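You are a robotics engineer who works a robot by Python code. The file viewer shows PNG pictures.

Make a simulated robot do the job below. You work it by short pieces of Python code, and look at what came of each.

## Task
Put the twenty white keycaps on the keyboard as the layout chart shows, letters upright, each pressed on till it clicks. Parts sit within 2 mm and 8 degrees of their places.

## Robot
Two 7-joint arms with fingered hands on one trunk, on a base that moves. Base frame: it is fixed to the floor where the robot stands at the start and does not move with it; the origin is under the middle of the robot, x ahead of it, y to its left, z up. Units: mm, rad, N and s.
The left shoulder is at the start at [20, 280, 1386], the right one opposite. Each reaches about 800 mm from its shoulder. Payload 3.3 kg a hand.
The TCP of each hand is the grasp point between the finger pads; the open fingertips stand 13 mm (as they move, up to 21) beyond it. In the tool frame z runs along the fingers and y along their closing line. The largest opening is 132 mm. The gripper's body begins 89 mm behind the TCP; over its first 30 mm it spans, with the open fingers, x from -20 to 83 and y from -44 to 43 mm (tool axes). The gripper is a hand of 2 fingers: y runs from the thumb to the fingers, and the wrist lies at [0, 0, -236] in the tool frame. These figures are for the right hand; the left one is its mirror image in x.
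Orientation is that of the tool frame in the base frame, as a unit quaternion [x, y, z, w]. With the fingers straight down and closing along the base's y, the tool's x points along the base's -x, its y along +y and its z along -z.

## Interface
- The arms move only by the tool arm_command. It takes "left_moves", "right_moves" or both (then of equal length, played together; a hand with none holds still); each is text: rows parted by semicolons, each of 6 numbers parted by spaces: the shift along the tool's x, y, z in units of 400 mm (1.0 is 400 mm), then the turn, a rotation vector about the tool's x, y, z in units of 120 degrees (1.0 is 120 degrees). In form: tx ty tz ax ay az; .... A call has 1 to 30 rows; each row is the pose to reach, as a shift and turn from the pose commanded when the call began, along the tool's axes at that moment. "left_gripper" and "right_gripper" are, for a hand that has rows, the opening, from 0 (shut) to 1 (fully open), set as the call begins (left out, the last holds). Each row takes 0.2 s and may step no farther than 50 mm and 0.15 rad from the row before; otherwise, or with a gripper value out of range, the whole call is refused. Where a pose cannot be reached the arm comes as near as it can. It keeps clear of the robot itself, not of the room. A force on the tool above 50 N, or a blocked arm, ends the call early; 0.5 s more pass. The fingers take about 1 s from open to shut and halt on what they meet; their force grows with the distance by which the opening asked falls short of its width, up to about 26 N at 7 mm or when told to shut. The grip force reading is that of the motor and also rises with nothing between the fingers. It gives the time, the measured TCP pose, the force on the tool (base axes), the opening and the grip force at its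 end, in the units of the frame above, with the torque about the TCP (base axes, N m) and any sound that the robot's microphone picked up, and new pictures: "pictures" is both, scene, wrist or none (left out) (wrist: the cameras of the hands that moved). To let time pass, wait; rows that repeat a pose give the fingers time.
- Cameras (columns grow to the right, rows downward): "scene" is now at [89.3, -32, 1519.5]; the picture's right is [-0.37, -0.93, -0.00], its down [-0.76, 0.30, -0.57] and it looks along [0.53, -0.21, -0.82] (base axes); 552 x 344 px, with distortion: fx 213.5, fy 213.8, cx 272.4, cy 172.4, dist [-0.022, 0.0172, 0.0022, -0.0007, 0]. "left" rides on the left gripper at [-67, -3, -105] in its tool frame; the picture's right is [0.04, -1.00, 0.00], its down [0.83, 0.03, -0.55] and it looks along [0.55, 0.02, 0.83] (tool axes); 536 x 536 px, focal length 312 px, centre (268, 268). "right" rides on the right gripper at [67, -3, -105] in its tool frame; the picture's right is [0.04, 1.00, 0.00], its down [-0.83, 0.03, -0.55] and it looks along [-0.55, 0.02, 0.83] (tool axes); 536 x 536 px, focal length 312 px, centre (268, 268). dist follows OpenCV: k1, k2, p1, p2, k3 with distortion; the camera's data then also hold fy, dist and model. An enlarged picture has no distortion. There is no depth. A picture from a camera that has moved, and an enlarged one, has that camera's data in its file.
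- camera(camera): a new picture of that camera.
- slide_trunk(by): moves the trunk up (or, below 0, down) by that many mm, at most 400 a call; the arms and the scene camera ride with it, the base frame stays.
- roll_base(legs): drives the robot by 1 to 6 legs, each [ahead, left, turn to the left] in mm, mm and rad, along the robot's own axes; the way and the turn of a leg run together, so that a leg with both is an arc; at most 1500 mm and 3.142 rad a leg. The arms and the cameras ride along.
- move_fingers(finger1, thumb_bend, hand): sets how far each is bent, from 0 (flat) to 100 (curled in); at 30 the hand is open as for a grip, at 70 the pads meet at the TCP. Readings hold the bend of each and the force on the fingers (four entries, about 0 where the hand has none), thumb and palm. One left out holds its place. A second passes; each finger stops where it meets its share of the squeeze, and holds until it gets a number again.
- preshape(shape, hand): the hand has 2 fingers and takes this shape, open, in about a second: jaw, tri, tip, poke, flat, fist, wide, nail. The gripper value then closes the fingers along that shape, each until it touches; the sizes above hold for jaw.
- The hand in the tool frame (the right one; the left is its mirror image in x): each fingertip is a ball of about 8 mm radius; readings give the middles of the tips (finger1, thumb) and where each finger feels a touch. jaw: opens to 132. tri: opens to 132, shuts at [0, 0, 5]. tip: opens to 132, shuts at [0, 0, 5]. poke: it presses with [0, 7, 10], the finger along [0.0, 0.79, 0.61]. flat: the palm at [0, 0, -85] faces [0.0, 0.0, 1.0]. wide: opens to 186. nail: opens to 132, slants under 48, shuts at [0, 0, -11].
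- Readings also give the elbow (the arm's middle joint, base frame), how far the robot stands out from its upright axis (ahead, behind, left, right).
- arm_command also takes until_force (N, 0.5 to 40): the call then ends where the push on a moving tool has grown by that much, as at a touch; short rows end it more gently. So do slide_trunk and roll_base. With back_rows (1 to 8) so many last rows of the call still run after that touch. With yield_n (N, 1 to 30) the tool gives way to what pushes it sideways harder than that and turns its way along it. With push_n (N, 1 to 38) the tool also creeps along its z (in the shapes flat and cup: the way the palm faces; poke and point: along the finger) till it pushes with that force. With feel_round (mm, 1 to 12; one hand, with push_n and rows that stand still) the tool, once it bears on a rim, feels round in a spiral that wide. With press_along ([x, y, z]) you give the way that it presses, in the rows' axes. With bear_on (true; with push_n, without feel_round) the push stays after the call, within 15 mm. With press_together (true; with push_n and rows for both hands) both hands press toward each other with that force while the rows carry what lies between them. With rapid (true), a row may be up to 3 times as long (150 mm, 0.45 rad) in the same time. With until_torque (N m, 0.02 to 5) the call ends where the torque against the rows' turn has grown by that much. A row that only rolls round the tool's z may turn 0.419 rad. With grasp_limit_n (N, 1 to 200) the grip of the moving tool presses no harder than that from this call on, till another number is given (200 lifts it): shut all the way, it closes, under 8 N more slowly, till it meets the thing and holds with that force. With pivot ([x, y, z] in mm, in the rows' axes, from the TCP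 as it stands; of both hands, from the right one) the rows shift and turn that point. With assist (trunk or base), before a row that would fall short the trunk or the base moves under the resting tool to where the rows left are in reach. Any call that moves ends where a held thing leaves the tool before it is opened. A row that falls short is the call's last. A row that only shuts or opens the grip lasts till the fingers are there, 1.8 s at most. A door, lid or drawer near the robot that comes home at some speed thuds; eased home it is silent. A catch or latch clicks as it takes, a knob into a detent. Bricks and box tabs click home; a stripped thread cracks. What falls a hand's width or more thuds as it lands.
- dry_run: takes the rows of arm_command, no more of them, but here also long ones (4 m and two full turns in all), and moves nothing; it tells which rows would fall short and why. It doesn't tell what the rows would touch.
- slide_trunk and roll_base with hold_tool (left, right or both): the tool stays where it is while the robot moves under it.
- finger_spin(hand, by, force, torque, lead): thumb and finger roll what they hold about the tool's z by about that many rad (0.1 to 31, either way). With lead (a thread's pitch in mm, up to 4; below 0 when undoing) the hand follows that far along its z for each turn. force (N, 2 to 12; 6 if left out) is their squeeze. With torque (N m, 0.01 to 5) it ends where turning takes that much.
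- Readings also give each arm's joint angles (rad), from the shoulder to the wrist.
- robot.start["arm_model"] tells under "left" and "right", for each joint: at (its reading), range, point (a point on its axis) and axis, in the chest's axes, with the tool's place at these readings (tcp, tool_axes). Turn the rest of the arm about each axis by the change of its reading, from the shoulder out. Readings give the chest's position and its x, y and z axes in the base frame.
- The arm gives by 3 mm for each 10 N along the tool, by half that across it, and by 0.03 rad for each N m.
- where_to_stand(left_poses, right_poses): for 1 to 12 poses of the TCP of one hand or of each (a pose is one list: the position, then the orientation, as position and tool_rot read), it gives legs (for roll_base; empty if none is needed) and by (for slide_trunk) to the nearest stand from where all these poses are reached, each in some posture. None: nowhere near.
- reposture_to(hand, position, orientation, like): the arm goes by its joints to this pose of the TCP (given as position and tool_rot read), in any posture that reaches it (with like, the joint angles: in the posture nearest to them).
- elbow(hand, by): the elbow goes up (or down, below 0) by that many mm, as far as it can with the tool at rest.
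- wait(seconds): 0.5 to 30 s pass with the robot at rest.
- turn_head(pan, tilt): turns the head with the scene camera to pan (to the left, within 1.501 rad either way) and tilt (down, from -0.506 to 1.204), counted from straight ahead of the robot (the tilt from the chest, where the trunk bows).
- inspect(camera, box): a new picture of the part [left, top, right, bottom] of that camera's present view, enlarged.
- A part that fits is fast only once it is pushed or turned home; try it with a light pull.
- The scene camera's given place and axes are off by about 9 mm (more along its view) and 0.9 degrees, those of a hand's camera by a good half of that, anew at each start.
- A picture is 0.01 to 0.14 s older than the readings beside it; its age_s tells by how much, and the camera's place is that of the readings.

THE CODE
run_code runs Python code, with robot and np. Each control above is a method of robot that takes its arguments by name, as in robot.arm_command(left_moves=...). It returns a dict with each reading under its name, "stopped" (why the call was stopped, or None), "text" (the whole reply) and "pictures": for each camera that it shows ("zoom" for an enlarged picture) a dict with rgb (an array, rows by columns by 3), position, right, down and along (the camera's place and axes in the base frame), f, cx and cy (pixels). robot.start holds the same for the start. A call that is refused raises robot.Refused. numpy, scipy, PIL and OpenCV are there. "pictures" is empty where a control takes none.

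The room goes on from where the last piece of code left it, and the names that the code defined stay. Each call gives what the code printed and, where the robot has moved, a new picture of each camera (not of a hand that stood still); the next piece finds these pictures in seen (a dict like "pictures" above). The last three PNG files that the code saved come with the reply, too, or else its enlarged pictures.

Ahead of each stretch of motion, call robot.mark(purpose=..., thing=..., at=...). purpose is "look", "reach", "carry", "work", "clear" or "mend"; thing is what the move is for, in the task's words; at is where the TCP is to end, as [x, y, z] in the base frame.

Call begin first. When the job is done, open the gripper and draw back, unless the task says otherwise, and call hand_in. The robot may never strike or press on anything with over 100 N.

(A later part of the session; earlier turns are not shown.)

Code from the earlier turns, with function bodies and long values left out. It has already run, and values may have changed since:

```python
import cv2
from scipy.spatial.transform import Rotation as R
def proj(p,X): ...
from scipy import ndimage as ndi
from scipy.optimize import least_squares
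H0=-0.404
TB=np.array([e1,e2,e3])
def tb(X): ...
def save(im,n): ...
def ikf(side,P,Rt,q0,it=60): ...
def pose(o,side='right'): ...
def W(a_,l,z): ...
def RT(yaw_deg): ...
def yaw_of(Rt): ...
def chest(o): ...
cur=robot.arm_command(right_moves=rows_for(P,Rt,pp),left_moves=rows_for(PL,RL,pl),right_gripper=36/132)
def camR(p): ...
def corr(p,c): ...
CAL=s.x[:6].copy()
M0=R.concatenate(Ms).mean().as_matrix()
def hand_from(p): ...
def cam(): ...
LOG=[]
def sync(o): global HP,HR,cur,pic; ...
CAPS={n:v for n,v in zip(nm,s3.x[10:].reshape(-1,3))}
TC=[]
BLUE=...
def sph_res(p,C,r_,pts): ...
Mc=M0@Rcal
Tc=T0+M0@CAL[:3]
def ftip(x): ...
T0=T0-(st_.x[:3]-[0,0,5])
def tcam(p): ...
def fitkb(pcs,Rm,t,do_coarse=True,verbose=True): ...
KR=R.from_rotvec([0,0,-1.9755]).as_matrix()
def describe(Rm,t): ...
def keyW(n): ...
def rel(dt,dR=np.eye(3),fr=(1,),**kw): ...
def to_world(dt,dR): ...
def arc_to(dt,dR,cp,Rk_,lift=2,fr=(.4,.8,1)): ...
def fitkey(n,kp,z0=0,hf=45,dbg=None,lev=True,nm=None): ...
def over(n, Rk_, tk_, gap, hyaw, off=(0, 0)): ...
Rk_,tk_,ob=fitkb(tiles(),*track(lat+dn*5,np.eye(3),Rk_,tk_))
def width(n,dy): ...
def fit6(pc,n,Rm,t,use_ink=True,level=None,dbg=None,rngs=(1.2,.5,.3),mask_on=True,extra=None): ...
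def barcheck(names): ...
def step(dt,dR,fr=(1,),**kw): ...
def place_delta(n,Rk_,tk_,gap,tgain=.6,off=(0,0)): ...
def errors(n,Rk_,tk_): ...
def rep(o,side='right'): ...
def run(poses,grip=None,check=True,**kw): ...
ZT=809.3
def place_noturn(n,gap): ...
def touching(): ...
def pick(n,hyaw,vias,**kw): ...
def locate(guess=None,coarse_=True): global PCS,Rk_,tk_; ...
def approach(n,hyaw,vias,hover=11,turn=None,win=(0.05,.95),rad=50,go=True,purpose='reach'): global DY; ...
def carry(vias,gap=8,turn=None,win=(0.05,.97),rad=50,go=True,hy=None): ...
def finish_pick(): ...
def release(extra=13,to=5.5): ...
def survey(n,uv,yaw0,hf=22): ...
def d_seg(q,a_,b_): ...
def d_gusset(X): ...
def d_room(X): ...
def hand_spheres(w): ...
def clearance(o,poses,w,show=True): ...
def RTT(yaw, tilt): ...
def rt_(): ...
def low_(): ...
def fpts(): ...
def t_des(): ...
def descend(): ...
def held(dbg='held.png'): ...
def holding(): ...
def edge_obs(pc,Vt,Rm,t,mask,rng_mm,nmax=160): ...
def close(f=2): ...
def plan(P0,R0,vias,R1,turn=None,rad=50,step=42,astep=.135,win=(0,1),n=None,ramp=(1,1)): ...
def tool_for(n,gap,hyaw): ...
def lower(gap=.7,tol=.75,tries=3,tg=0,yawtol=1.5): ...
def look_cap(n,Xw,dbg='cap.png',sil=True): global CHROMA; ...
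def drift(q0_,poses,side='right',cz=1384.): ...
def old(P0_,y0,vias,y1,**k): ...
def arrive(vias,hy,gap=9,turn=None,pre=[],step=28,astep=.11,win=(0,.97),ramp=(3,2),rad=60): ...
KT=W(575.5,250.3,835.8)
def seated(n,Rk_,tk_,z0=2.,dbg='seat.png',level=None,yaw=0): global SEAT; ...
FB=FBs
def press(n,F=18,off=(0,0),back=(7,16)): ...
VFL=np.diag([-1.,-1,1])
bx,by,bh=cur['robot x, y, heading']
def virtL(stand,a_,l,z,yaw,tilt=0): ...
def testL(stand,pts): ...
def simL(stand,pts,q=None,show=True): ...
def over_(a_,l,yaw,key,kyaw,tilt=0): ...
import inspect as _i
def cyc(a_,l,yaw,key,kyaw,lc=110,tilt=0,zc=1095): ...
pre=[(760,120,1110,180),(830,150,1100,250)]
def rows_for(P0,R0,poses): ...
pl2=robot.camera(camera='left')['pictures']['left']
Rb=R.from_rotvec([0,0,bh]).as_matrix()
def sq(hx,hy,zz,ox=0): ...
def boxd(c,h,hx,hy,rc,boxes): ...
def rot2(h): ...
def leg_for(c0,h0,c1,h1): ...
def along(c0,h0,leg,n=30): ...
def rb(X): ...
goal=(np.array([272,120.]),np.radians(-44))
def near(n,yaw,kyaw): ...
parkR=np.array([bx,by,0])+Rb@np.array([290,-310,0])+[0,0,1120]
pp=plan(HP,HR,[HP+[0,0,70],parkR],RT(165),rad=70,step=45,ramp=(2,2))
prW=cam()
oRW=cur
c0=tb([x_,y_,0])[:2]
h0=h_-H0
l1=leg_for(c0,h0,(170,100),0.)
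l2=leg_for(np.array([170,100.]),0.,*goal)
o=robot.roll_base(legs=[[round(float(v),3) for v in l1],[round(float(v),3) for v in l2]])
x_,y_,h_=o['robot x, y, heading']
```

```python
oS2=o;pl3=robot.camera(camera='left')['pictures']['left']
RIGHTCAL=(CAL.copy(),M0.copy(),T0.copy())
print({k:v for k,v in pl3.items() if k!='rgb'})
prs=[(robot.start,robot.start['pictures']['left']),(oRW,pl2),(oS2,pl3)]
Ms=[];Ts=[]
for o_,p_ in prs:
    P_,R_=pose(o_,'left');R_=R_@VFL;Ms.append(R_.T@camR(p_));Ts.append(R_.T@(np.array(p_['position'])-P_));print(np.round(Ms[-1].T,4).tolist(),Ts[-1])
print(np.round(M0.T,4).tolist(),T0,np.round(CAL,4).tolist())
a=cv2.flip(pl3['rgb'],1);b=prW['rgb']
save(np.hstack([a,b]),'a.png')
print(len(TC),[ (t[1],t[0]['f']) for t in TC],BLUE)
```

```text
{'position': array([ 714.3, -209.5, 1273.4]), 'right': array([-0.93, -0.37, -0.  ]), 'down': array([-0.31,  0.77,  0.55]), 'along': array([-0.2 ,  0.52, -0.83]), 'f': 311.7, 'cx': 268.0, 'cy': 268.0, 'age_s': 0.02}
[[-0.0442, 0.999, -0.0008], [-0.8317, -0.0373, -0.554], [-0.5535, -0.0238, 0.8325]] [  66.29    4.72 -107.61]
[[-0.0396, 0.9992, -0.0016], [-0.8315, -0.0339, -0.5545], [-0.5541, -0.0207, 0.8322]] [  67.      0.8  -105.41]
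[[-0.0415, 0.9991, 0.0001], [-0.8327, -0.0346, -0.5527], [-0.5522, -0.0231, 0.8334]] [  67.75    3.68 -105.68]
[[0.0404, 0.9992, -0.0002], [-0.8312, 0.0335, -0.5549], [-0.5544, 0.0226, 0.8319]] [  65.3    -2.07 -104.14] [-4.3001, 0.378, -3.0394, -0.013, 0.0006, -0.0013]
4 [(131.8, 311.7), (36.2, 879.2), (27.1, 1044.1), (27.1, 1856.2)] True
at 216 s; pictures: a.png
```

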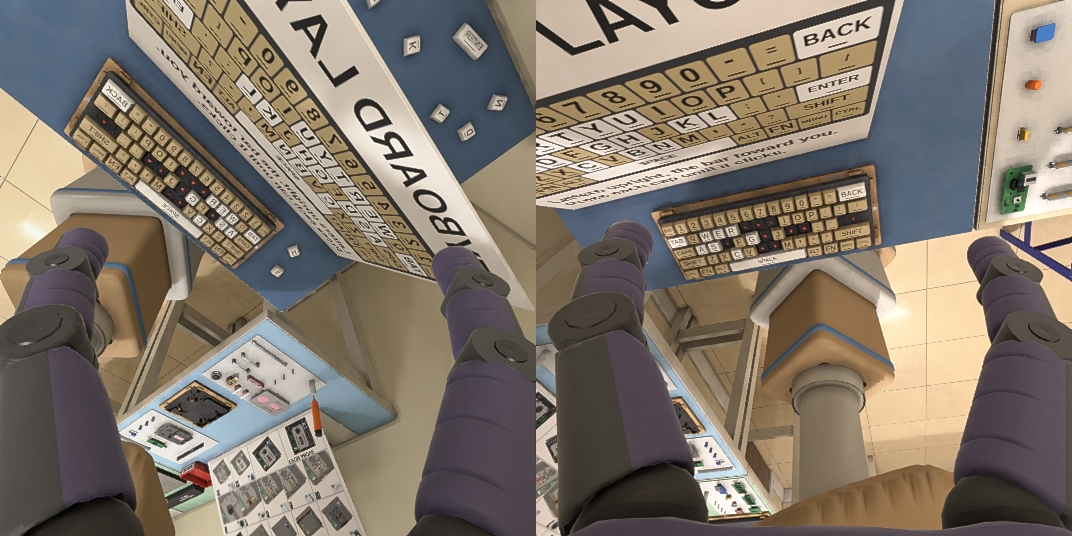

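```python
boxesR=[(0,200,170,370),(366,215,536,385),(0,366,170,536),(366,366,536,536)]
ZR=[robot.inspect(camera='right',box=list(b))['pictures']['zoom'] for b in boxesR]
ZL=[robot.inspect(camera='left',box=[536-b[2],b[1],536-b[0],b[3]])['pictures']['zoom'] for b in boxesR]
def fl(p): q=dict(p);q['rgb']=cv2.flip(p['rgb'],1);q['cx']=536-p['cx'];return q
ZLf=[fl(p) for p in ZL]
print([(p['f'],p['cx'],p['cy']) for p in ZR],[(p['f'],p['cx'],p['cy']) for p in ZLf])
g=lambda im:np.clip(255*(im/255.)**.6,0,255).astype(np.uint8)
save(g(np.vstack([np.hstack([ZR[0]['rgb'],ZR[1]['rgb']]),np.hstack([ZLf[0]['rgb'],ZLf[1]['rgb']])])),'a.png')
save(g(np.vstack([np.hstack([ZR[2]['rgb'],ZR[3]['rgb']]),np.hstack([ZLf[2]['rgb'],ZLf[3]['rgb']])])),'b.png')
```

```text
[(982.7, 845.0, 214.4), (982.7, -309.0, 167.1), (982.7, 845.0, -309.0), (982.7, -309.0, -309.0)] [(982.7, 845.0, 214.4), (982.7, -309.0, 167.1), (982.7, 845.0, -309.0), (982.7, -309.0, -309.0)]
at 216 s; pictures: a.png, b.png
```

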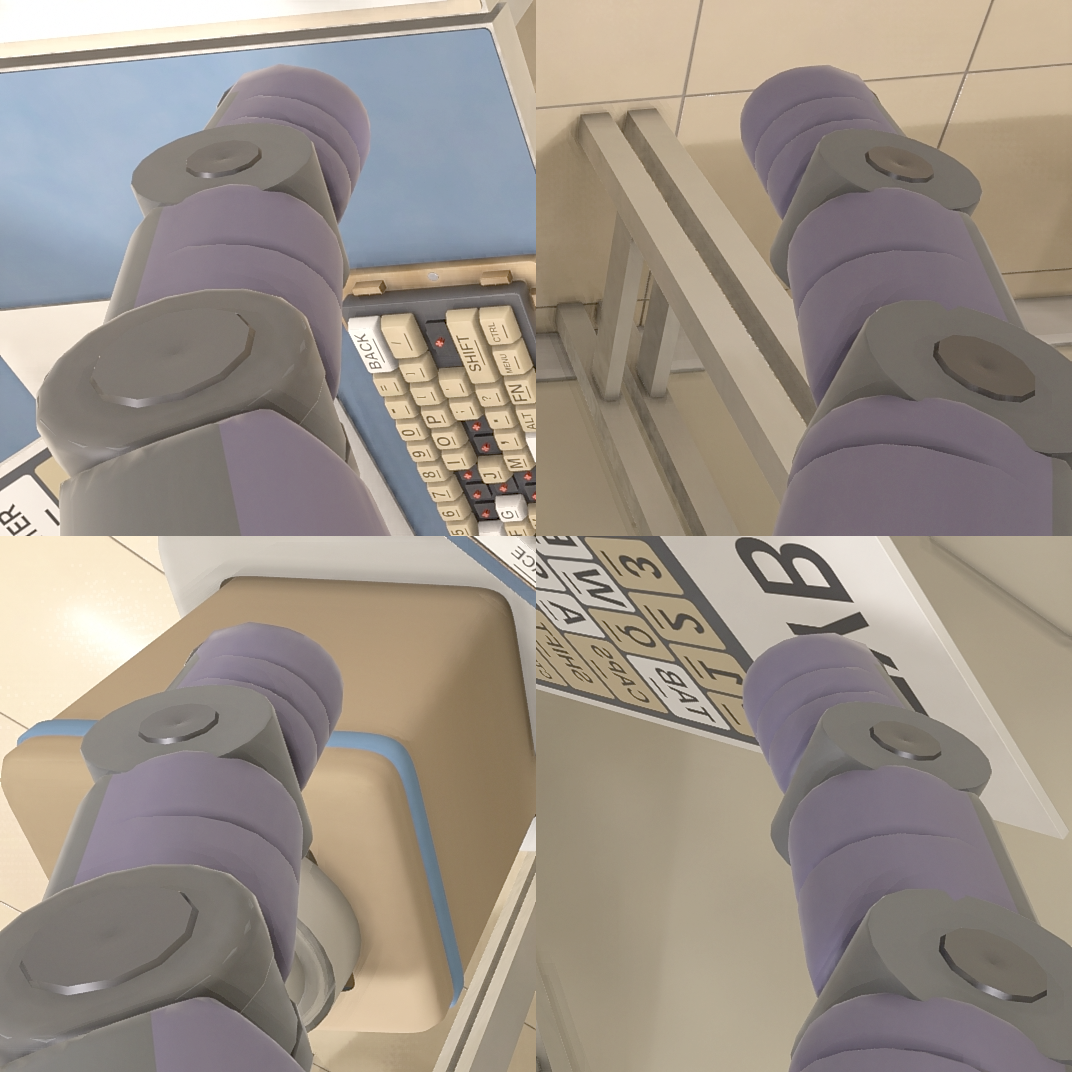

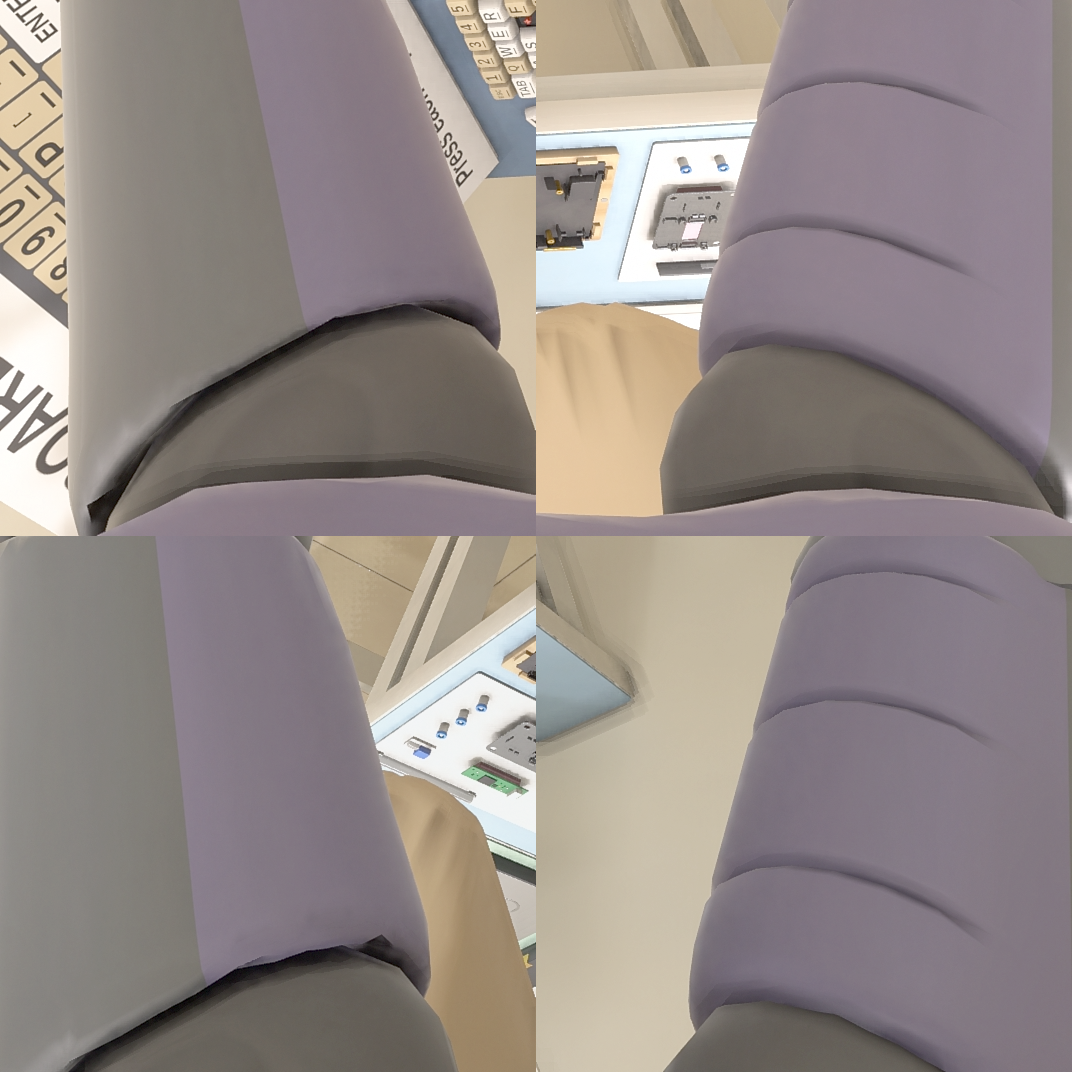

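```python
def gm(im,s=1.5):
    f_=np.log(cv2.GaussianBlur(im.astype(np.float32).mean(2),(0,0),s)+15);gy,gx=np.gradient(f_);m=np.hypot(gx,gy);return cv2.GaussianBlur(np.sqrt(m+1e-4).astype(np.float32),(0,0),1.)
feat=[(0,(224,159),(178,187),(52,30)),(0,(173,357),(109,402),(92,60)),(1,(363,163),(369,202),(48,30)),(1,(449,366),(459,426),(64,46)),(2,(306,330),(206,447),(45,40))]
FP=[];vis=[]
for i,a_,b_,(hw,hh) in feat:
    A_i=gm(ZR[i]['rgb']);B_i=gm(ZLf[i]['rgb']);T_=A_i[a_[1]-hh:a_[1]+hh,a_[0]-hw:a_[0]+hw]
    Wm=np.array([[1,0,b_[0]-hw],[0,1,b_[1]-hh]],np.float32)
    try: cc,Wm=cv2.findTransformECC(T_,B_i,Wm,cv2.MOTION_AFFINE,(3,200,1e-6),None,3)
    except Exception as e: cc=-1
    c_=Wm@[hw,hh,1];print(i,a_,c_,round(cc,3),np.round(Wm[:,:2],3).tolist());FP.append((i,np.array(a_)+.5,c_+.5))
    wb=cv2.warpAffine(ZLf[i]['rgb'],Wm,(2*hw,2*hh),flags=cv2.WARP_INVERSE_MAP|cv2.INTER_LINEAR)
    vis.append(cv2.resize(g(np.hstack([ZR[i]['rgb'][a_[1]-hh:a_[1]+hh,a_[0]-hw:a_[0]+hw],wb])),(600,190)))
save(np.vstack(vis),'a.png')
McR=M0@R.from_rotvec(CAL[3:]).as_matrix();TcR=T0+M0@CAL[:3];print(TcR)
s_=least_squares(ftip,[0,.6,5.5,8,0,0]);print('right tips',s_.x,np.sqrt((s_.fun**2).mean()),Tc,np.abs(Mc-McR).max())
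```

```text
0 (224, 159) [179.38 187.35] 0.918 [[1.0549999475479126, 0.008999999612569809], [-0.014999999664723873, 1.065999984741211]]
0 (173, 357) [110.38 402.93] 0.864 [[1.0420000553131104, -0.09399999678134918], [0.008999999612569809, 1.1119999885559082]]
1 (363, 163) [369.82 203.39] 0.863 [[1.1059999465942383, -0.23999999463558197], [0.06499999761581421, 1.0089999437332153]]
1 (449, 366) [458.06 426.54] 0.955 [[1.0640000104904175, -0.020999999716877937], [0.012000000104308128, 1.100000023841858]]
2 (306, 330) [203.67 449.1 ] 0.972 [[1.1150000095367432, -0.08799999952316284], [-0.09700000286102295, 1.0859999656677246]]
[  66.5    -6.42 -106.88]
right tips [0.34 0.58 3.68 7.92 0.01 0.  ] 0.2924006597184524 [  66.9    -5.85 -108.37] 0.0
at 216 s; pictures: a.png
```

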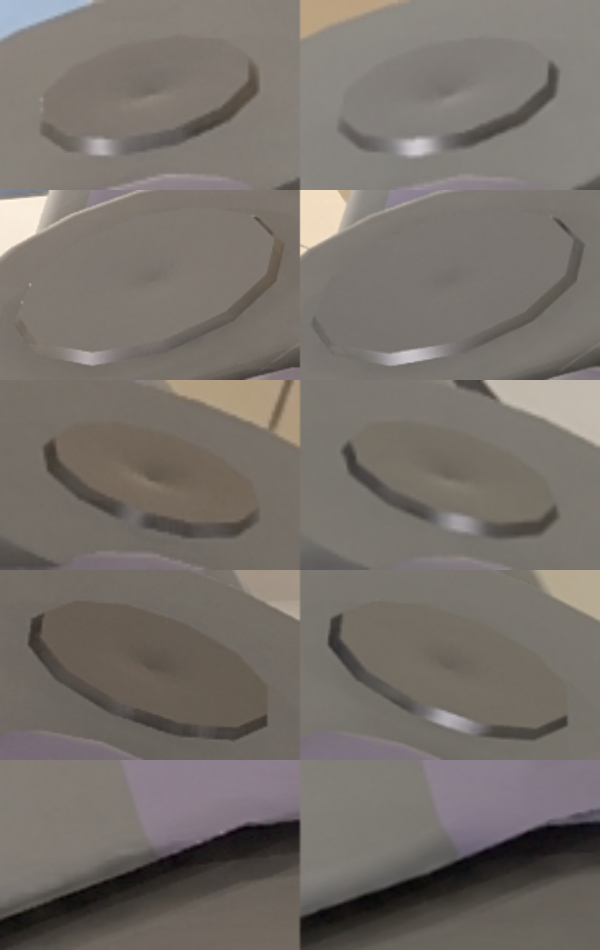

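```python
def dirc(p,uv): return np.array([(uv[0]-p['cx'])/p['f'],(uv[1]-p['cy'])/p['f'],1.])
def onx(i,uv,x): d=McR@dirc(ZR[i],uv);return TcR+d*(x-TcR[0])/d[0]
for (i,a_,b_) in FP: print([onx(i,a_,x).round(1).tolist() for x in (8,10,12,14)])
def contour(p,M,T,C,a0,a1):
    c=M.T@(C-T);uv=np.array([p['cx']+p['f']*c[0]/c[2],p['cy']+p['f']*c[1]/c[2]]);rad=p['f']*8/c[2]
    im=cv2.GaussianBlur(p['rgb'].astype(np.float32),(0,0),1.);ax=c/np.linalg.norm(c);u_=np.cross([0,1,0],ax);u_/=np.linalg.norm(u_);v_=np.cross(u_,ax);out=[]
    for a in np.radians(np.linspace(a0,a1,25)):
        rr=np.linspace(6,10,161);X=c+np.outer(rr,u_*np.cos(a)+v_*np.sin(a));u=p['cx']+p['f']*X[:,0]/X[:,2];v=p['cy']+p['f']*X[:,1]/X[:,2]
        if u.min()<1 or v.min()<1 or u.max()>535 or v.max()>535: continue
        pr_=np.stack([ndi.map_coordinates(im[...,k],[v-.5,u-.5],order=1) for k in range(3)],1)
        k=np.argmax(ndi.gaussian_filter1d(np.linalg.norm(np.gradient(pr_,axis=0),axis=1),2));out.append((u[k],v[k]))
    return np.array(out)
def solve_(xs,useTip=None):
    X=[onx(i,a_,x) for (i,a_,b_),x in zip(FP,xs)]
    def f(d):
        M=McR@R.from_rotvec(d[3:6]).as_matrix();T=TcR+d[:3];r=[]
        for (i,a_,b_),P in zip(FP,X):
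            c=M.T@(P-T);r+=list((c[:2]/c[2]-dirc(ZLf[i],b_)[:2])*982.7)
        return np.array(r)
    s=least_squares(f,np.zeros(6));return s.x,s.fun
for xs in ((10,12,10,12,12),(9,11,9,11,11),(11,14,11,13,13),(12,14,12,14,10)):
    d,r=solve_(xs);print(xs,d[:3],np.degrees(d[3:]),r.round(1))
d,r=solve_((10,12,10,12,12));Mm=McR@R.from_rotvec(d[3:6]).as_matrix();Tm=TcR+d[:3]
for nm_,Z,M,T,w in (('right',ZR,McR,TcR,131.5),('left',ZLf,Mm,Tm,131.9)):
    cs=[contour(Z[0],M,T,np.array([0,-w/2-8.5,5.]),-10,120),contour(Z[1],M,T,np.array([0,w/2+7.5,5.]),60,190)]
    def f(x): return np.concatenate([sph_res(Z[k],M.T@(np.array([x[0],x[1]+sg*(w/2+8),x[2]])+sg*np.array([x[3],0,0])-T),7.95,cs[k]) for k,sg in ((0,-1),(1,1))])
    s=least_squares(f,[0,0,5,0],loss='soft_l1',f_scale=.1);print(nm_,s.x,np.median(np.abs(s.fun)))
```

```text
[[8.0, -71.7, -15.1], [10.0, -69.5, -18.2], [12.0, -67.3, -21.3], [14.0, -65.0, -24.5]]
[[8.0, -60.0, -46.0], [10.0, -58.2, -48.1], [12.0, -56.4, -50.2], [14.0, -54.5, -52.3]]
[[8.0, 71.1, -16.2], [10.0, 68.5, -19.3], [12.0, 65.8, -22.4], [14.0, 63.2, -25.5]]
[[8.0, 60.6, -47.6], [10.0, 58.3, -49.6], [12.0, 56.0, -51.6], [14.0, 53.7, -53.6]]
[[8.0, -32.5, -83.1], [10.0, -31.6, -83.9], [12.0, -30.7, -84.7], [14.0, -29.8, -85.6]]
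(10, 12, 10, 12, 12) [0.28 2.33 4.58] [ 0.46 -0.14 -0.45] [ 2.6 -0.6 -1.9  0.5 -1.7 -0.9  0.9  0.6  0.3 -0. ]
(9, 11, 9, 11, 11) [0.29 2.38 4.67] [ 0.46 -0.14 -0.45] [ 2.5 -0.6 -1.9  0.5 -1.7 -0.9  0.9  0.6  0.3 -0. ]
(11, 14, 11, 13, 13) [0.27 2.27 4.49] [ 0.47 -0.14 -0.46] [ 2.9 -0.8 -2.9  1.1 -1.6 -0.8  1.   0.7  0.6 -0.5]
(12, 14, 12, 14, 10) [0.38 2.59 4.75] [ 0.33 -0.27 -0.4 ] [ 0.7  0.5 -5.2  2.9 -0.4 -0.9  1.8  2.6  2.1 -3.4]
right [ 0.75 -0.23  3.78 -0.28] 0.06527854648149978
left [ 0.77  0.01  3.99 -0.07] 0.1521415982801857
at 216 s; pictures: none, as the robot has not moved
```

```python
FY=np.diag([1,-1,1.])
McL=FY@Mm@np.diag([-1,1,1.]);TcL=FY@(Tm-np.array([0.02,.12,.1]))
M0=R.from_matrix(np.array(Ms)).mean().as_matrix();T0=np.array([67,3,-105.5])
CAL=np.r_[M0.T@(TcL-T0),R.from_matrix(M0.T@McL).as_rotvec()];print(CAL,np.degrees(CAL[3:]),TcL)
ARM='left';BC=np.array([0,-.6,5.5]);MID=np.array([-.3,-.7,14.4])
def virt_o(o):
    v=dict(o)
    for k in list(o):
        if k.startswith('left_'): v['right_'+k[5:]]=o[k]
    v['right_fingertips']=[[-t[0],-t[1],t[2]] for t in o['left_fingertips']]
    v['right_tool_rot']=R.from_matrix(R.from_quat(o['left_tool_rot']).as_matrix()@VFL).as_quat().tolist()
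    return v
def cam(): return robot.camera(camera='left')['pictures']['left']
def sync(o):
    global cur,pic,HP,HR
    cur=virt_o(o);pic=cam();HP,HR=hand_from(pic);LOG.append((o['time'],pose(cur),HP.copy(),HR.copy()))
    return cur
def zc_(X,half=45,c=None):
    u,v=proj(corr(pic,CAL),X);half=int(half);l=int(np.clip(u-half,0,536-2*half));t=int(np.clip(v-half,0,536-2*half))
    return robot.inspect(camera='left',box=[l,t,l+2*half,t+2*half])['pictures']['zoom']
def tiles(boxes=((90,60,270,240),(266,60,446,240),(0,0,268,268),(268,0,536,268),(178,220,358,400))):
    return [tcam(robot.inspect(camera='left',box=list(b))['pictures']['zoom']) for b in boxes]
def lrows(poses): return rows_for(HP,HR@VFL,[(P,Rt@VFL) for P,Rt in poses])
def dry(poses):
    return [l[:260] for l in robot.dry_run(left_moves=lrows(poses))['text'].split('\n') if 'fingertips' not in l]
def run(poses,grip=None,check=True,**kw):
    rows=lrows(poses)
    if check:
        d=robot.dry_run(left_moves=rows)['text']
        if not d.startswith('every row'): print(d);raise RuntimeError('dry run')
    if grip is not None: kw['left_gripper']=float(np.clip(grip/132,0,1))
    o=sync(robot.arm_command(left_moves=rows,**kw));rep(o)
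    if check: print('   at',tb(HP),'yaw %.1f'%yaw_of(HR),'aim',tb(poses[-1][0]))
    return o
def predict(o,poses,side='left',show=True):
    c,A=chest(o);q=np.array(o['left_joint angles']);out=[]
    for P,Rt in poses:
        q,e,pts=ikf('left',A.T@(P-c),A.T@Rt@VFL,q);out.append((q,e,(pts@A.T+c)@TB.T))
    if show: Q=np.array([x[0] for x in out]);print('pred q',q,'maxerr',round(max(x[1] for x in out),1),'elbow',out[-1][2][3].round(),'q7',Q[:,6].min().round(2),Q[:,6].max().round(2),'q3min',Q[:,2].min().round(2),'q4max',Q[:,3].max().round(2),'q5min',Q[:,4].min().round(2))
    return out
def drift(*a,**k): return ''
exec(_i.getsource(survey).replace("camera='right'","camera='left'"))
sync(oS2);print(tb(HP),yaw_of(HR),tb(pose(cur)[0]),yaw_of(pose(cur)[1]))
c_=KT+KR@np.array([140,-38,0]);PCS=[tcam(zc_(KT+KR@np.array([x,-38,0]),48)) for x in (45,140,235)]
Rm,t,ob=fitkb(PCS,HR.T@KR,HR.T@(KT-HP));
print('kb rot err deg',np.degrees(TB@R.from_matrix(HR@Rm@KR.T).as_rotvec()),'centre',tb(HP+HR@(t+Rm@[140,-38,0])),tb(c_))
save(np.hstack([p['rgb'] for p in PCS]),'a.png')
```

```text
[ 1.22 -1.56  2.69 -0.01  0.    0.01] [-0.36  0.1   0.43] [  66.76    4.21 -102.4 ]
[ 692.32  136.16 1167.9 ] 137.08525715414982 [ 692.08  137.2  1167.8 ] 137.07097811393743
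bars 38 rms mm 0.011
kb rot err deg [0.32 0.05 0.14] centre [536.66 110.94 834.83] [537.4  110.33 835.8 ]
at 216 s; pictures: a.png
```

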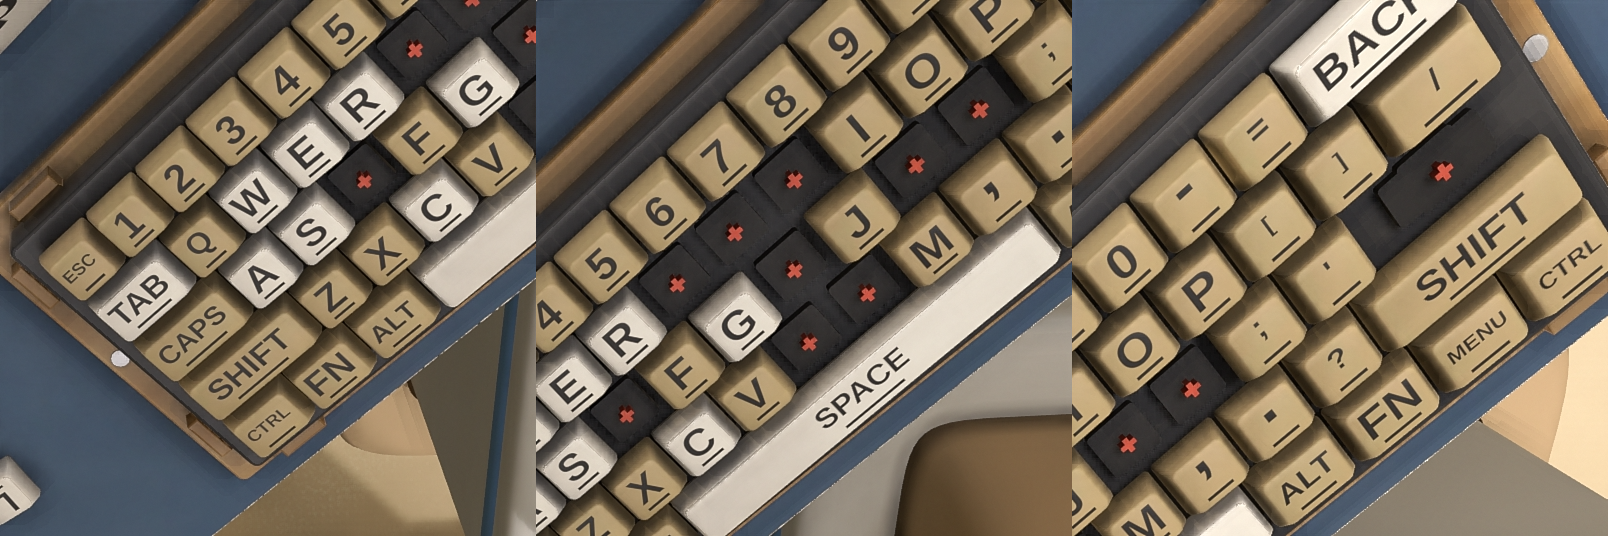

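```python
def uyaw():
    y=yaw_of(HR);e=250+57.3*cur['left_joint angles'][6];return y+360*np.round((e-y)/360)
TILT=0
ims=[]
for n in ('H','L','T','D','N','K','ENTER'):
    old_=CAPS[n].copy();uv=proj(corr(pic,CAL),W(old_[0],old_[1],ZT))
    try: ims.append(survey(n,uv,old_[2],hf=26 if n=='ENTER' else 20));print('   was',old_)
    except Exception as e: print(n,e)
    if np.abs(CAPS[n]-old_).max()>5: CAPS[n]=old_
save(np.vstack(ims),'b.png')
vias=[W(655,150,1020),W(605,245,895)]
pp=approach('H',112,vias,turn=112-uyaw(),go=False);print(dry(pp))
```

```text
survey H [574.03 316.94 -68.35] rms 0.39
   was [575.89 314.79 -68.3 ]
survey L [524.61 327.46 171.01] rms 0.38
   was [526.63 325.37 170.2 ]
survey T [ 859.28  293.62 -108.11] rms 0.39
   was [ 858.83  292.76 -108.47]
survey D [874.43 340.5    4.37] rms 0.44
   was [873.97 340.04   4.32]
survey N [ 919.56  334.21 -128.2 ] rms 0.52
   was [ 919.24  333.78 -128.41]
survey K [ 870.72  199.92 -151.17] rms 0.44
   was [ 870.23  198.55 -151.14]
survey ENTER [923.16 246.07 -12.71] rms 0.54
   was [922.88 244.96 -12.81]
pred q [ 0.98  1.12 -2.36  2.2  -0.37 -0.85 -2.98] maxerr 0.2 elbow [ 729.  424. 1253.] q7 -2.98 -1.7 q3min -2.36 q4max 2.44 q5min -1.43
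rows 13 hand (29.9, 12, 'chart', [0.0, -33.0, -17.0]) arm (100.4, 12, 'chart', 7)
['every row is in reach']
at 216 s; pictures: scene, b.png
```

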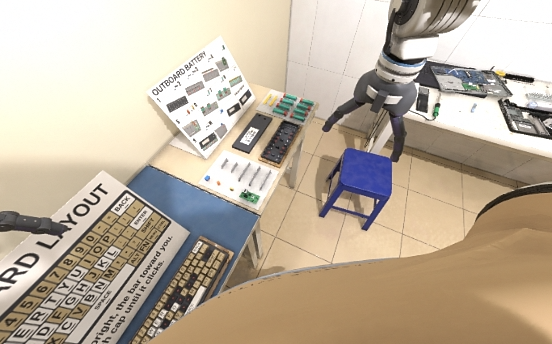

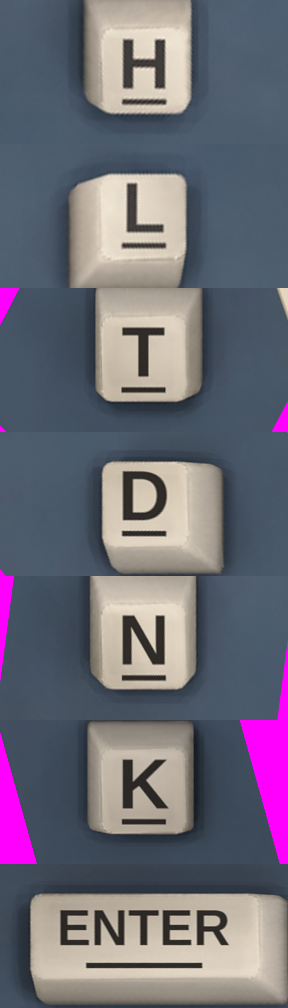

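```python
robot.mark(purpose='look',thing='keyboard',at=HP.round().tolist())
o=robot.turn_head(pan=0.8,tilt=0.95);sync(o)
pp=approach('H',202,vias,turn=202-uyaw(),go=False);print(dry(pp))
Rm,t=approach('H',202,vias,turn=202-uyaw())
print(cur['right_fingertips'],cur['chest position'])
```

```text
pred q [ 0.93  1.14 -2.27  2.2  -0.4  -0.86 -1.43] maxerr 0.1 elbow [ 724.  432. 1250.] q7 -1.7 -0.96 q3min -2.27 q4max 2.44 q5min -1.43
rows 13 hand (36.9, 12, 'chart', [68.0, 0.0, -108.0]) arm (101.2, 12, 'chart', 7)
['every row is in reach']
pred q [ 0.93  1.14 -2.27  2.2  -0.4  -0.86 -1.43] maxerr 0.1 elbow [ 724.  432. 1250.] q7 -1.7 -0.96 q3min -2.27 q4max 2.44 q5min -1.43
rows 13 hand (36.9, 12, 'chart', [68.0, 0.0, -108.0]) arm (101.2, 12, 'chart', 7)
t 220.8 F [0.0, -0.1, 0.6] open 25.4 ff [0.1, 0.0] q [0.82, 1.18, -2.13, 2.21, -0.43, -0.86, -1.47] elbow [ 717.  442. 1248.] stopped None
   at [574.46 315.75 826.36] yaw -158.3 aim [574.03 316.94 826.9 ]
H ('top', [0.05, -0.11, 18.37], 'dyaw', np.float64(89.88), 'tilt deg', [0.3, 0.0]) (160, 0.035, 1.0) world [574.37 315.84 807.99]
[[-0.5, -19.3, 5.0], [-0.4, 20.9, 4.1]] [297.0, 1.8, 1350.7]
at 221 s; pictures: scene, left, cap.png
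```

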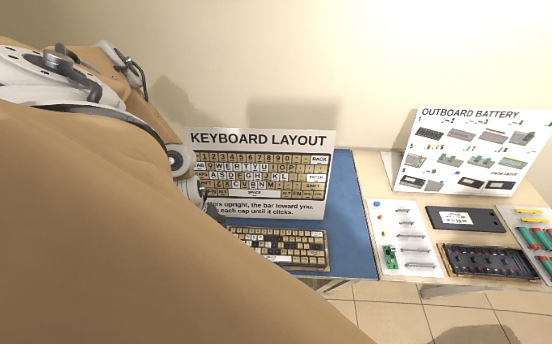

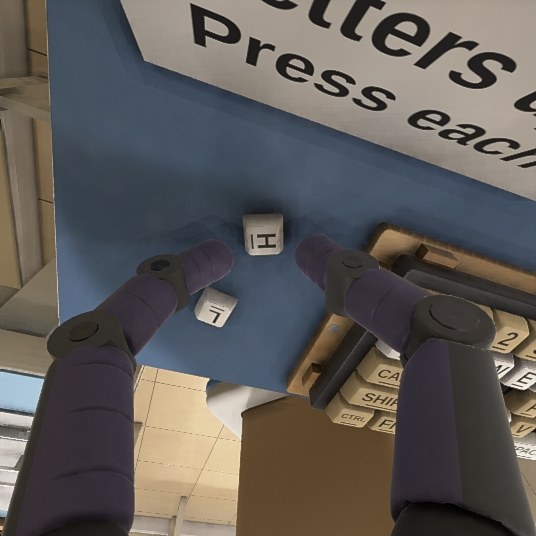

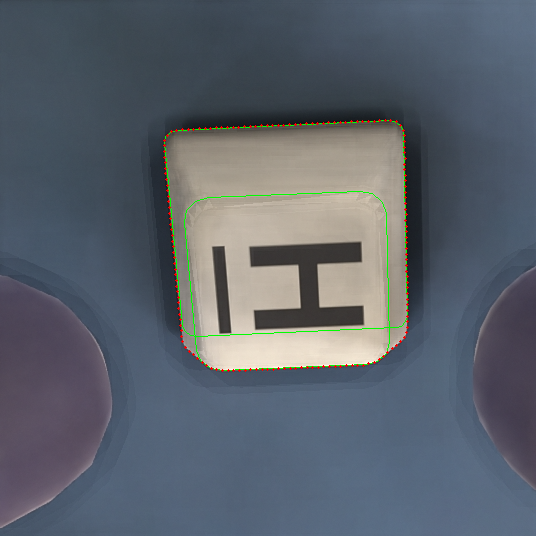

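```python
def tipfit(p,M,T,w,show=None):
    cs=[contour(p,M,T,np.array([0,-w/2-8,4.5]),-30,100),contour(p,M,T,np.array([0,w/2+8,4.5]),80,210)]
    def f(x): return np.concatenate([sph_res(p,M.T@(np.array([x[0],x[1]+sg*(w/2+8+x[4]),x[2]])+sg*np.array([x[3],0,0])-T),7.95,cs[k]) for k,sg in ((0,-1),(1,1))]+[[x[4]*1.]])
    s=least_squares(f,[0,0,5,0,0],loss='soft_l1',f_scale=.1)
    if show:
        im=p['rgb'].copy()
        for u,v in np.vstack(cs): cv2.circle(im,(int(u),int(v)),1,(0,255,0),-1)
        save(im,show)
    return s.x,np.median(np.abs(s.fun))
for p_,w_,_,_ in TC[1:3]: print('right',w_,tipfit(p_,McR,TcR,w_,'a.png'))
pt=zc_(HP+HR@[0,0,5],80);print('left',cur['left_opening'],tipfit(pt,McL,TcL,cur['left_opening'],'b.png'))
```

```text
right 36.2 (array([ 0.97, -0.25,  3.23,  0.06, -0.19]), np.float64(0.06754565001843904))
right 27.1 (array([ 5.34, -0.57, -4.59,  0.02, -0.71]), np.float64(0.08595524570672453))
left 25.4 (array([ 5.38,  0.52, -4.56,  0.05, -1.32]), np.float64(0.09412191253175184))
at 221 s; pictures: a.png, b.png
```

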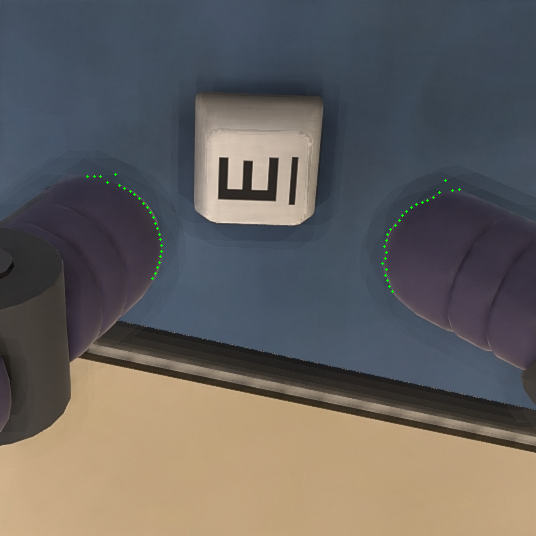

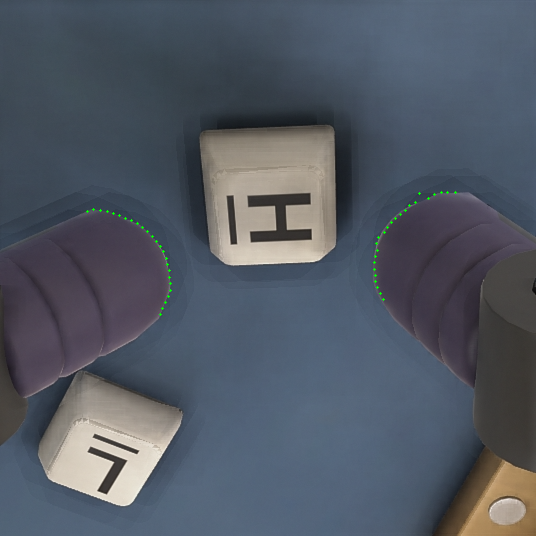

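```python
BC=np.array([0,0,5.5]);MID=np.array([-.3,0,14.4])
e=descend();print(cur['right_finger forces'],cur['right_fingertips'],tb(HP))
```

```text
t 221.7 F [0.2, -0.4, 0.1] open 25.4 ff [0.1, 0.0] q [0.79, 1.16, -2.13, 2.16, -0.39, -0.86, -1.49] elbow [ 714.  439. 1239.] stopped None
H ('top', [-0.16, -0.99, 7.17], 'dyaw', np.float64(89.89), 'tilt deg', [-0.12, -0.11]) (160, 0.027, 1.0) world [573.79 314.62 808.89]
   off the wanted pinch [-0.16 -0.99  0.57]
[0.1, 0.0, 0.1, 0.1, 0.0, 0.1] [[-0.5, -19.3, 5.0], [-0.4, 20.9, 4.1]] [574.29 313.77 816.06]
at 222 s; pictures: scene, left, cap.png
```

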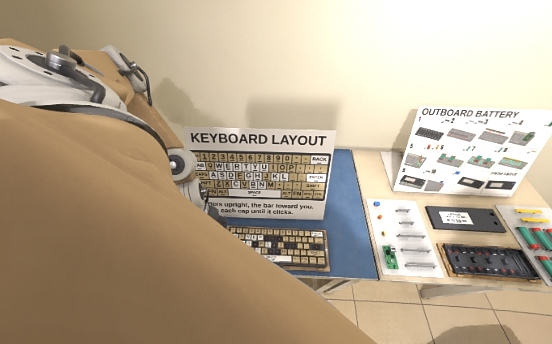

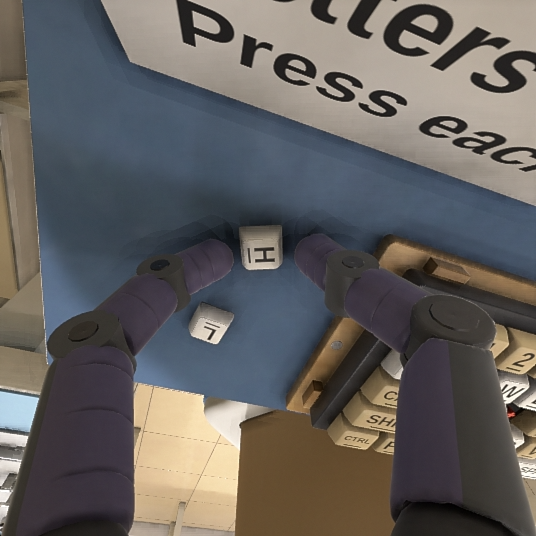

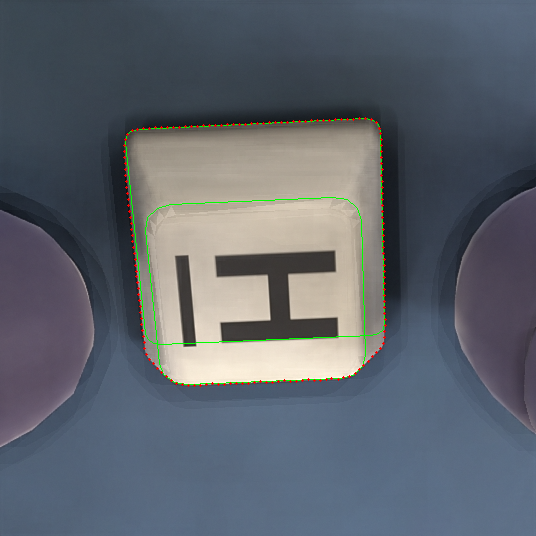

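```python
rel(np.array([-.1,-.7,.65]),np.eye(3),(1,))
Rm,t=look_cap('H',HP+HR@t_des(),sil=False);print(t-t_des(),cur['right_finger forces'],tb(HP))
if t[2]<6.95: close(2);print(holding(),cur['right_fingertips'])
```

```text
t 222.3 F [-0.4, -0.3, 0.1] open 25.4 ff [0.0, 0.0] q [0.78, 1.16, -2.13, 2.16, -0.38, -0.86, -1.49] elbow [ 714.  441. 1244.] stopped None
H ('top', [-0.09, -0.32, 6.52], 'dyaw', np.float64(89.81), 'tilt deg', [-0.12, -0.13]) (160, 0.028, 1.0) world [573.13 317.08 808.44]
[-0.09 -0.32 -0.08] [0.0, 0.0, 0.1, 0.0, 0.0, 0.0] [573.31 316.83 814.96]
t 223.6 F [0.3, 0.1, 0.1] open 12.2 ff [1.6, 1.6] q [0.79, 1.16, -2.13, 2.16, -0.38, -0.86, -1.5] elbow [ 714.  441. 1244.] stopped None
held ('top', [-0.13, 0.17, 6.38], 'dyaw', np.float64(90.14), 'tilt deg', [-0.31, 0.51]) (102, 0.011, 1.0)
True [[-0.1, -12.4, 4.8], [0.9, 14.2, 3.6]]
at 224 s; pictures: scene, left, cap.png, held.png
```

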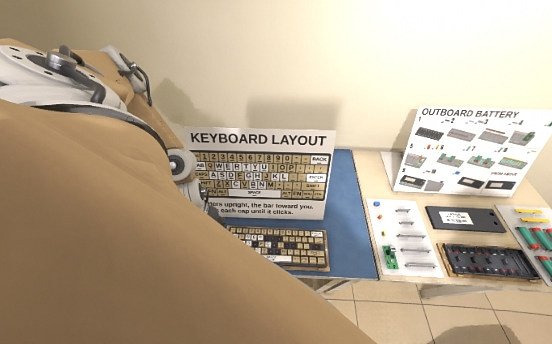

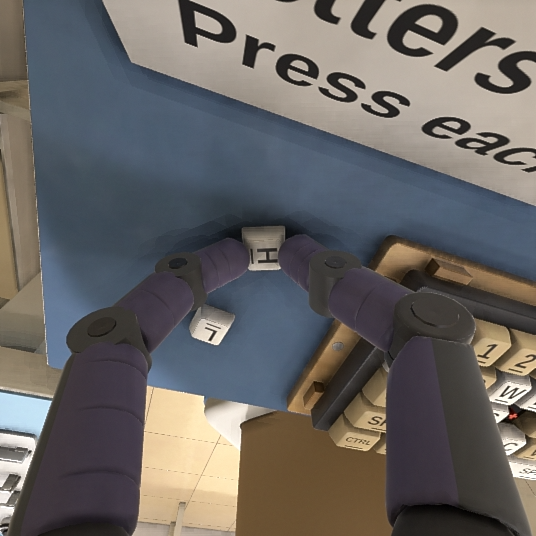

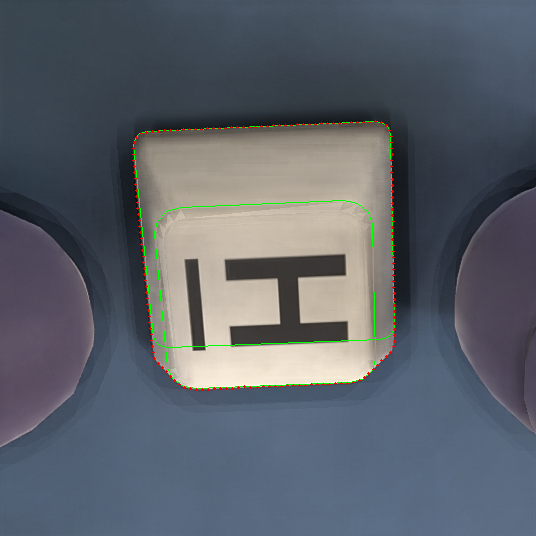

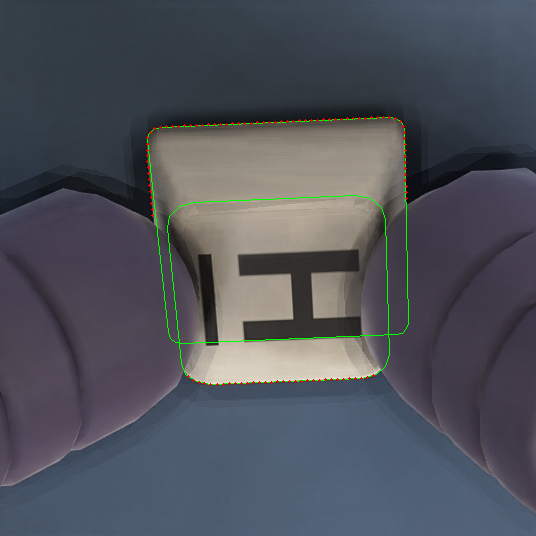

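```python
robot.mark(purpose='carry',thing='keycap H',at=(keyW('H')+[0,0,FB]).round().tolist())
pre_=[(HP+[0,0,d],HR) for d in (3,11)]
c,yaw,tl,fg=arrive([HP+[0,0,58]],270,gap=9,turn=270-uyaw(),pre=pre_,rad=35,ramp=(1,2))
print(np.degrees(R.from_matrix(HR@Rk_@KR.T).as_rotvec()))
```

```text
pred q [ 1.11  0.36 -1.93  2.02 -1.28 -0.62  0.83] maxerr 0.2 elbow [ 711.  204. 1216.] q7 -1.47 0.88 q3min -2.13 q4max 2.38 q5min -1.31
rows 17 hand (33.3, 0, 'chart', [68.0, 0.0, -108.0]) arm (99.2, 0, 'chart', 7)
bias 
t 228.1 F [0.2, 0.7, 0.5] open 12.1 ff [1.4, 1.4] q [1.15, 0.35, -2.0, 2.04, -1.23, -0.61, 0.84] elbow [ 710.  193. 1227.] stopped None
   at [538.29 109.83 858.04] yaw -90.3 aim [537.06 112.39 859.2 ]
bars 24 rms mm 0.014
kb [574.75 248.72 834.45]
held ('top', [-0.17, 0.01, 6.79], 'dyaw', np.float64(90.13), 'tilt deg', [-0.25, 0.89]) (104, 0.018, 1.0)
cap base off stem [1.03 1.86 8.63] yaw -0.24 tilt [ 0.2  -1.14] finger gaps [9.22 9.07]
[-0.22  0.28  0.12]
at 228 s; pictures: scene, left, held.png
```

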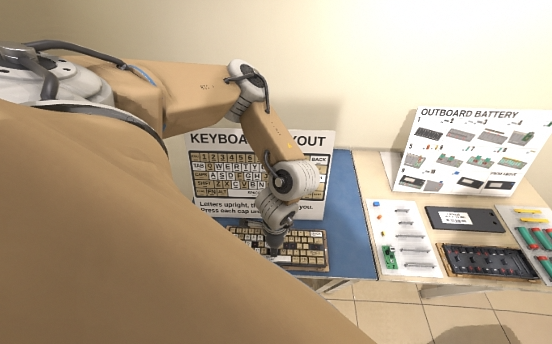

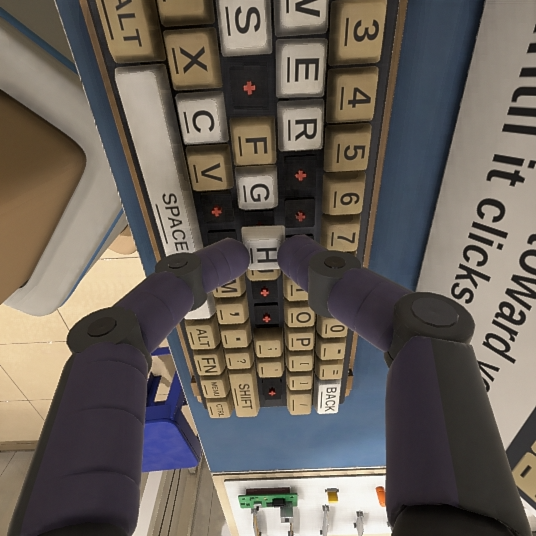

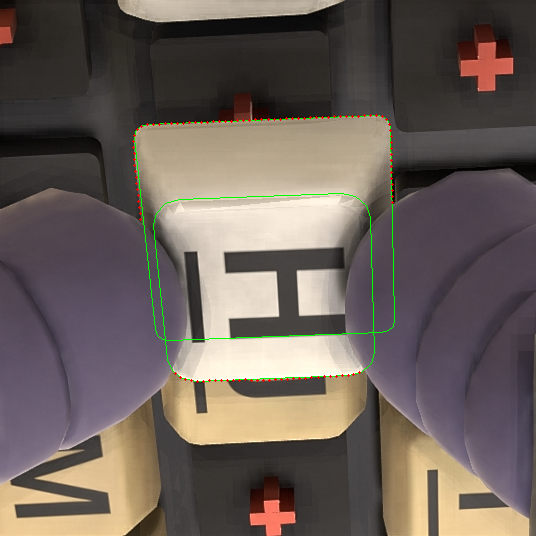

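```python
ok=lower();print(ok)
```

```text
cap base off stem [1.03 1.86 8.63] yaw -0.24 tilt [ 0.2  -1.14] finger gaps [9.22 9.07]
t 228.9 F [-0.2, -0.5, 0.0] open 12.1 ff [1.4, 1.3] q [1.13, 0.35, -2.01, 2.02, -1.21, -0.63, 0.83] elbow [ 710.  197. 1221.] stopped None
bars 23 rms mm 0.016
   asked [-1.03 -1.86 -8.37] got [-1.88 -1.43 -7.41]
held ('top', [-0.17, 0.01, 6.8], 'dyaw', np.float64(90.19), 'tilt deg', [-0.13, 0.98]) (105, 0.013, 0.98)
cap base off stem [-0.89  0.43  1.21] yaw 0.37 tilt [ 0.38 -1.21] finger gaps [1.81 1.67]
t 229.5 F [0.0, 0.6, 0.1] open 12.1 ff [1.4, 1.4] q [1.12, 0.34, -2.01, 2.01, -1.2, -0.63, 0.82] elbow [ 708.  196. 1217.] stopped None
bars 23 rms mm 0.016
   asked [ 0.75 -0.37 -0.83] got [ 1.36 -1.19 -1.51]
held ('top', [-0.17, 0.01, 6.8], 'dyaw', np.float64(90.09), 'tilt deg', [-0.16, 0.75]) (105, 0.012, 0.98)
cap base off stem [ 0.47 -0.8  -0.3 ] yaw 0.19 tilt [ 0.37 -0.95] finger gaps [0.29 0.17]
t 230.0 F [-0.5, 0.2, 0.7] open 12.1 ff [1.3, 1.4] q [1.12, 0.35, -2.01, 2.01, -1.2, -0.63, 0.82] elbow [ 708.  195. 1217.] stopped None
bars 23 rms mm 0.014
   asked [-0.17  0.37  0.19] got [-0.78  0.23 -0.1 ]
held ('top', [-0.18, 0.01, 6.82], 'dyaw', np.float64(90.21), 'tilt deg', [-0.16, 0.97]) (105, 0.013, 0.98)
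cap base off stem [-0.31 -0.53 -0.4 ] yaw 0.33 tilt [ 0.35 -1.2 ] finger gaps [0.2  0.07]
True
at 230 s; pictures: scene, left, held.png
```

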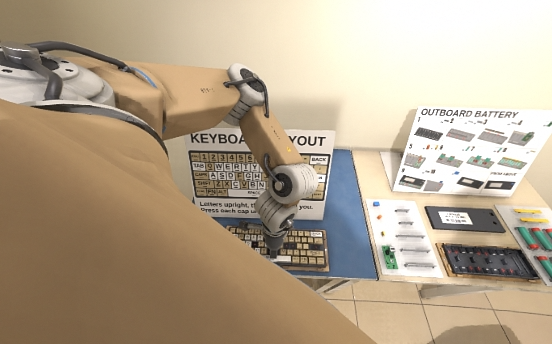

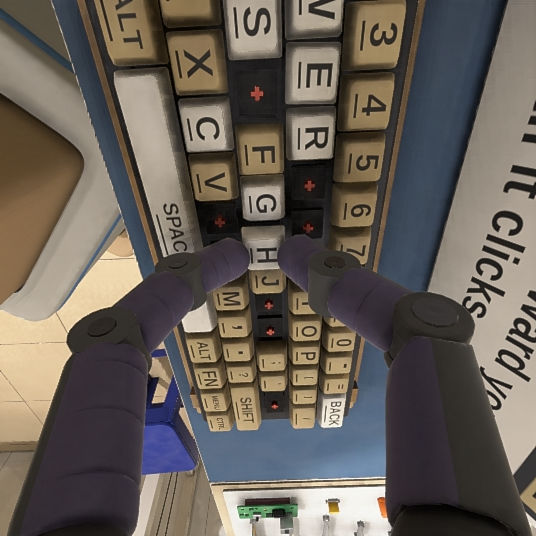

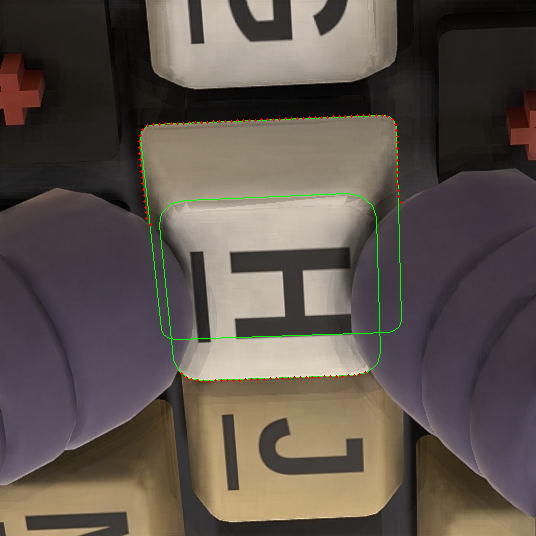

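```python
c,R2,t2=release()
```

```text
t 231.5 F [0.3, -0.7, 0.3] open 24.9 ff [0.0, 0.1] q [1.14, 0.35, -2.0, 2.03, -1.22, -0.62, 0.84] elbow [ 709.  196. 1222.] stopped None
bars 24 rms mm 0.015
H top off place [0.58 0.17 0.39] yaw 0.03 tilt [-0.5  -0.23] (159, 0.024, 0.97)
at 232 s; pictures: scene, left, seat.png
```

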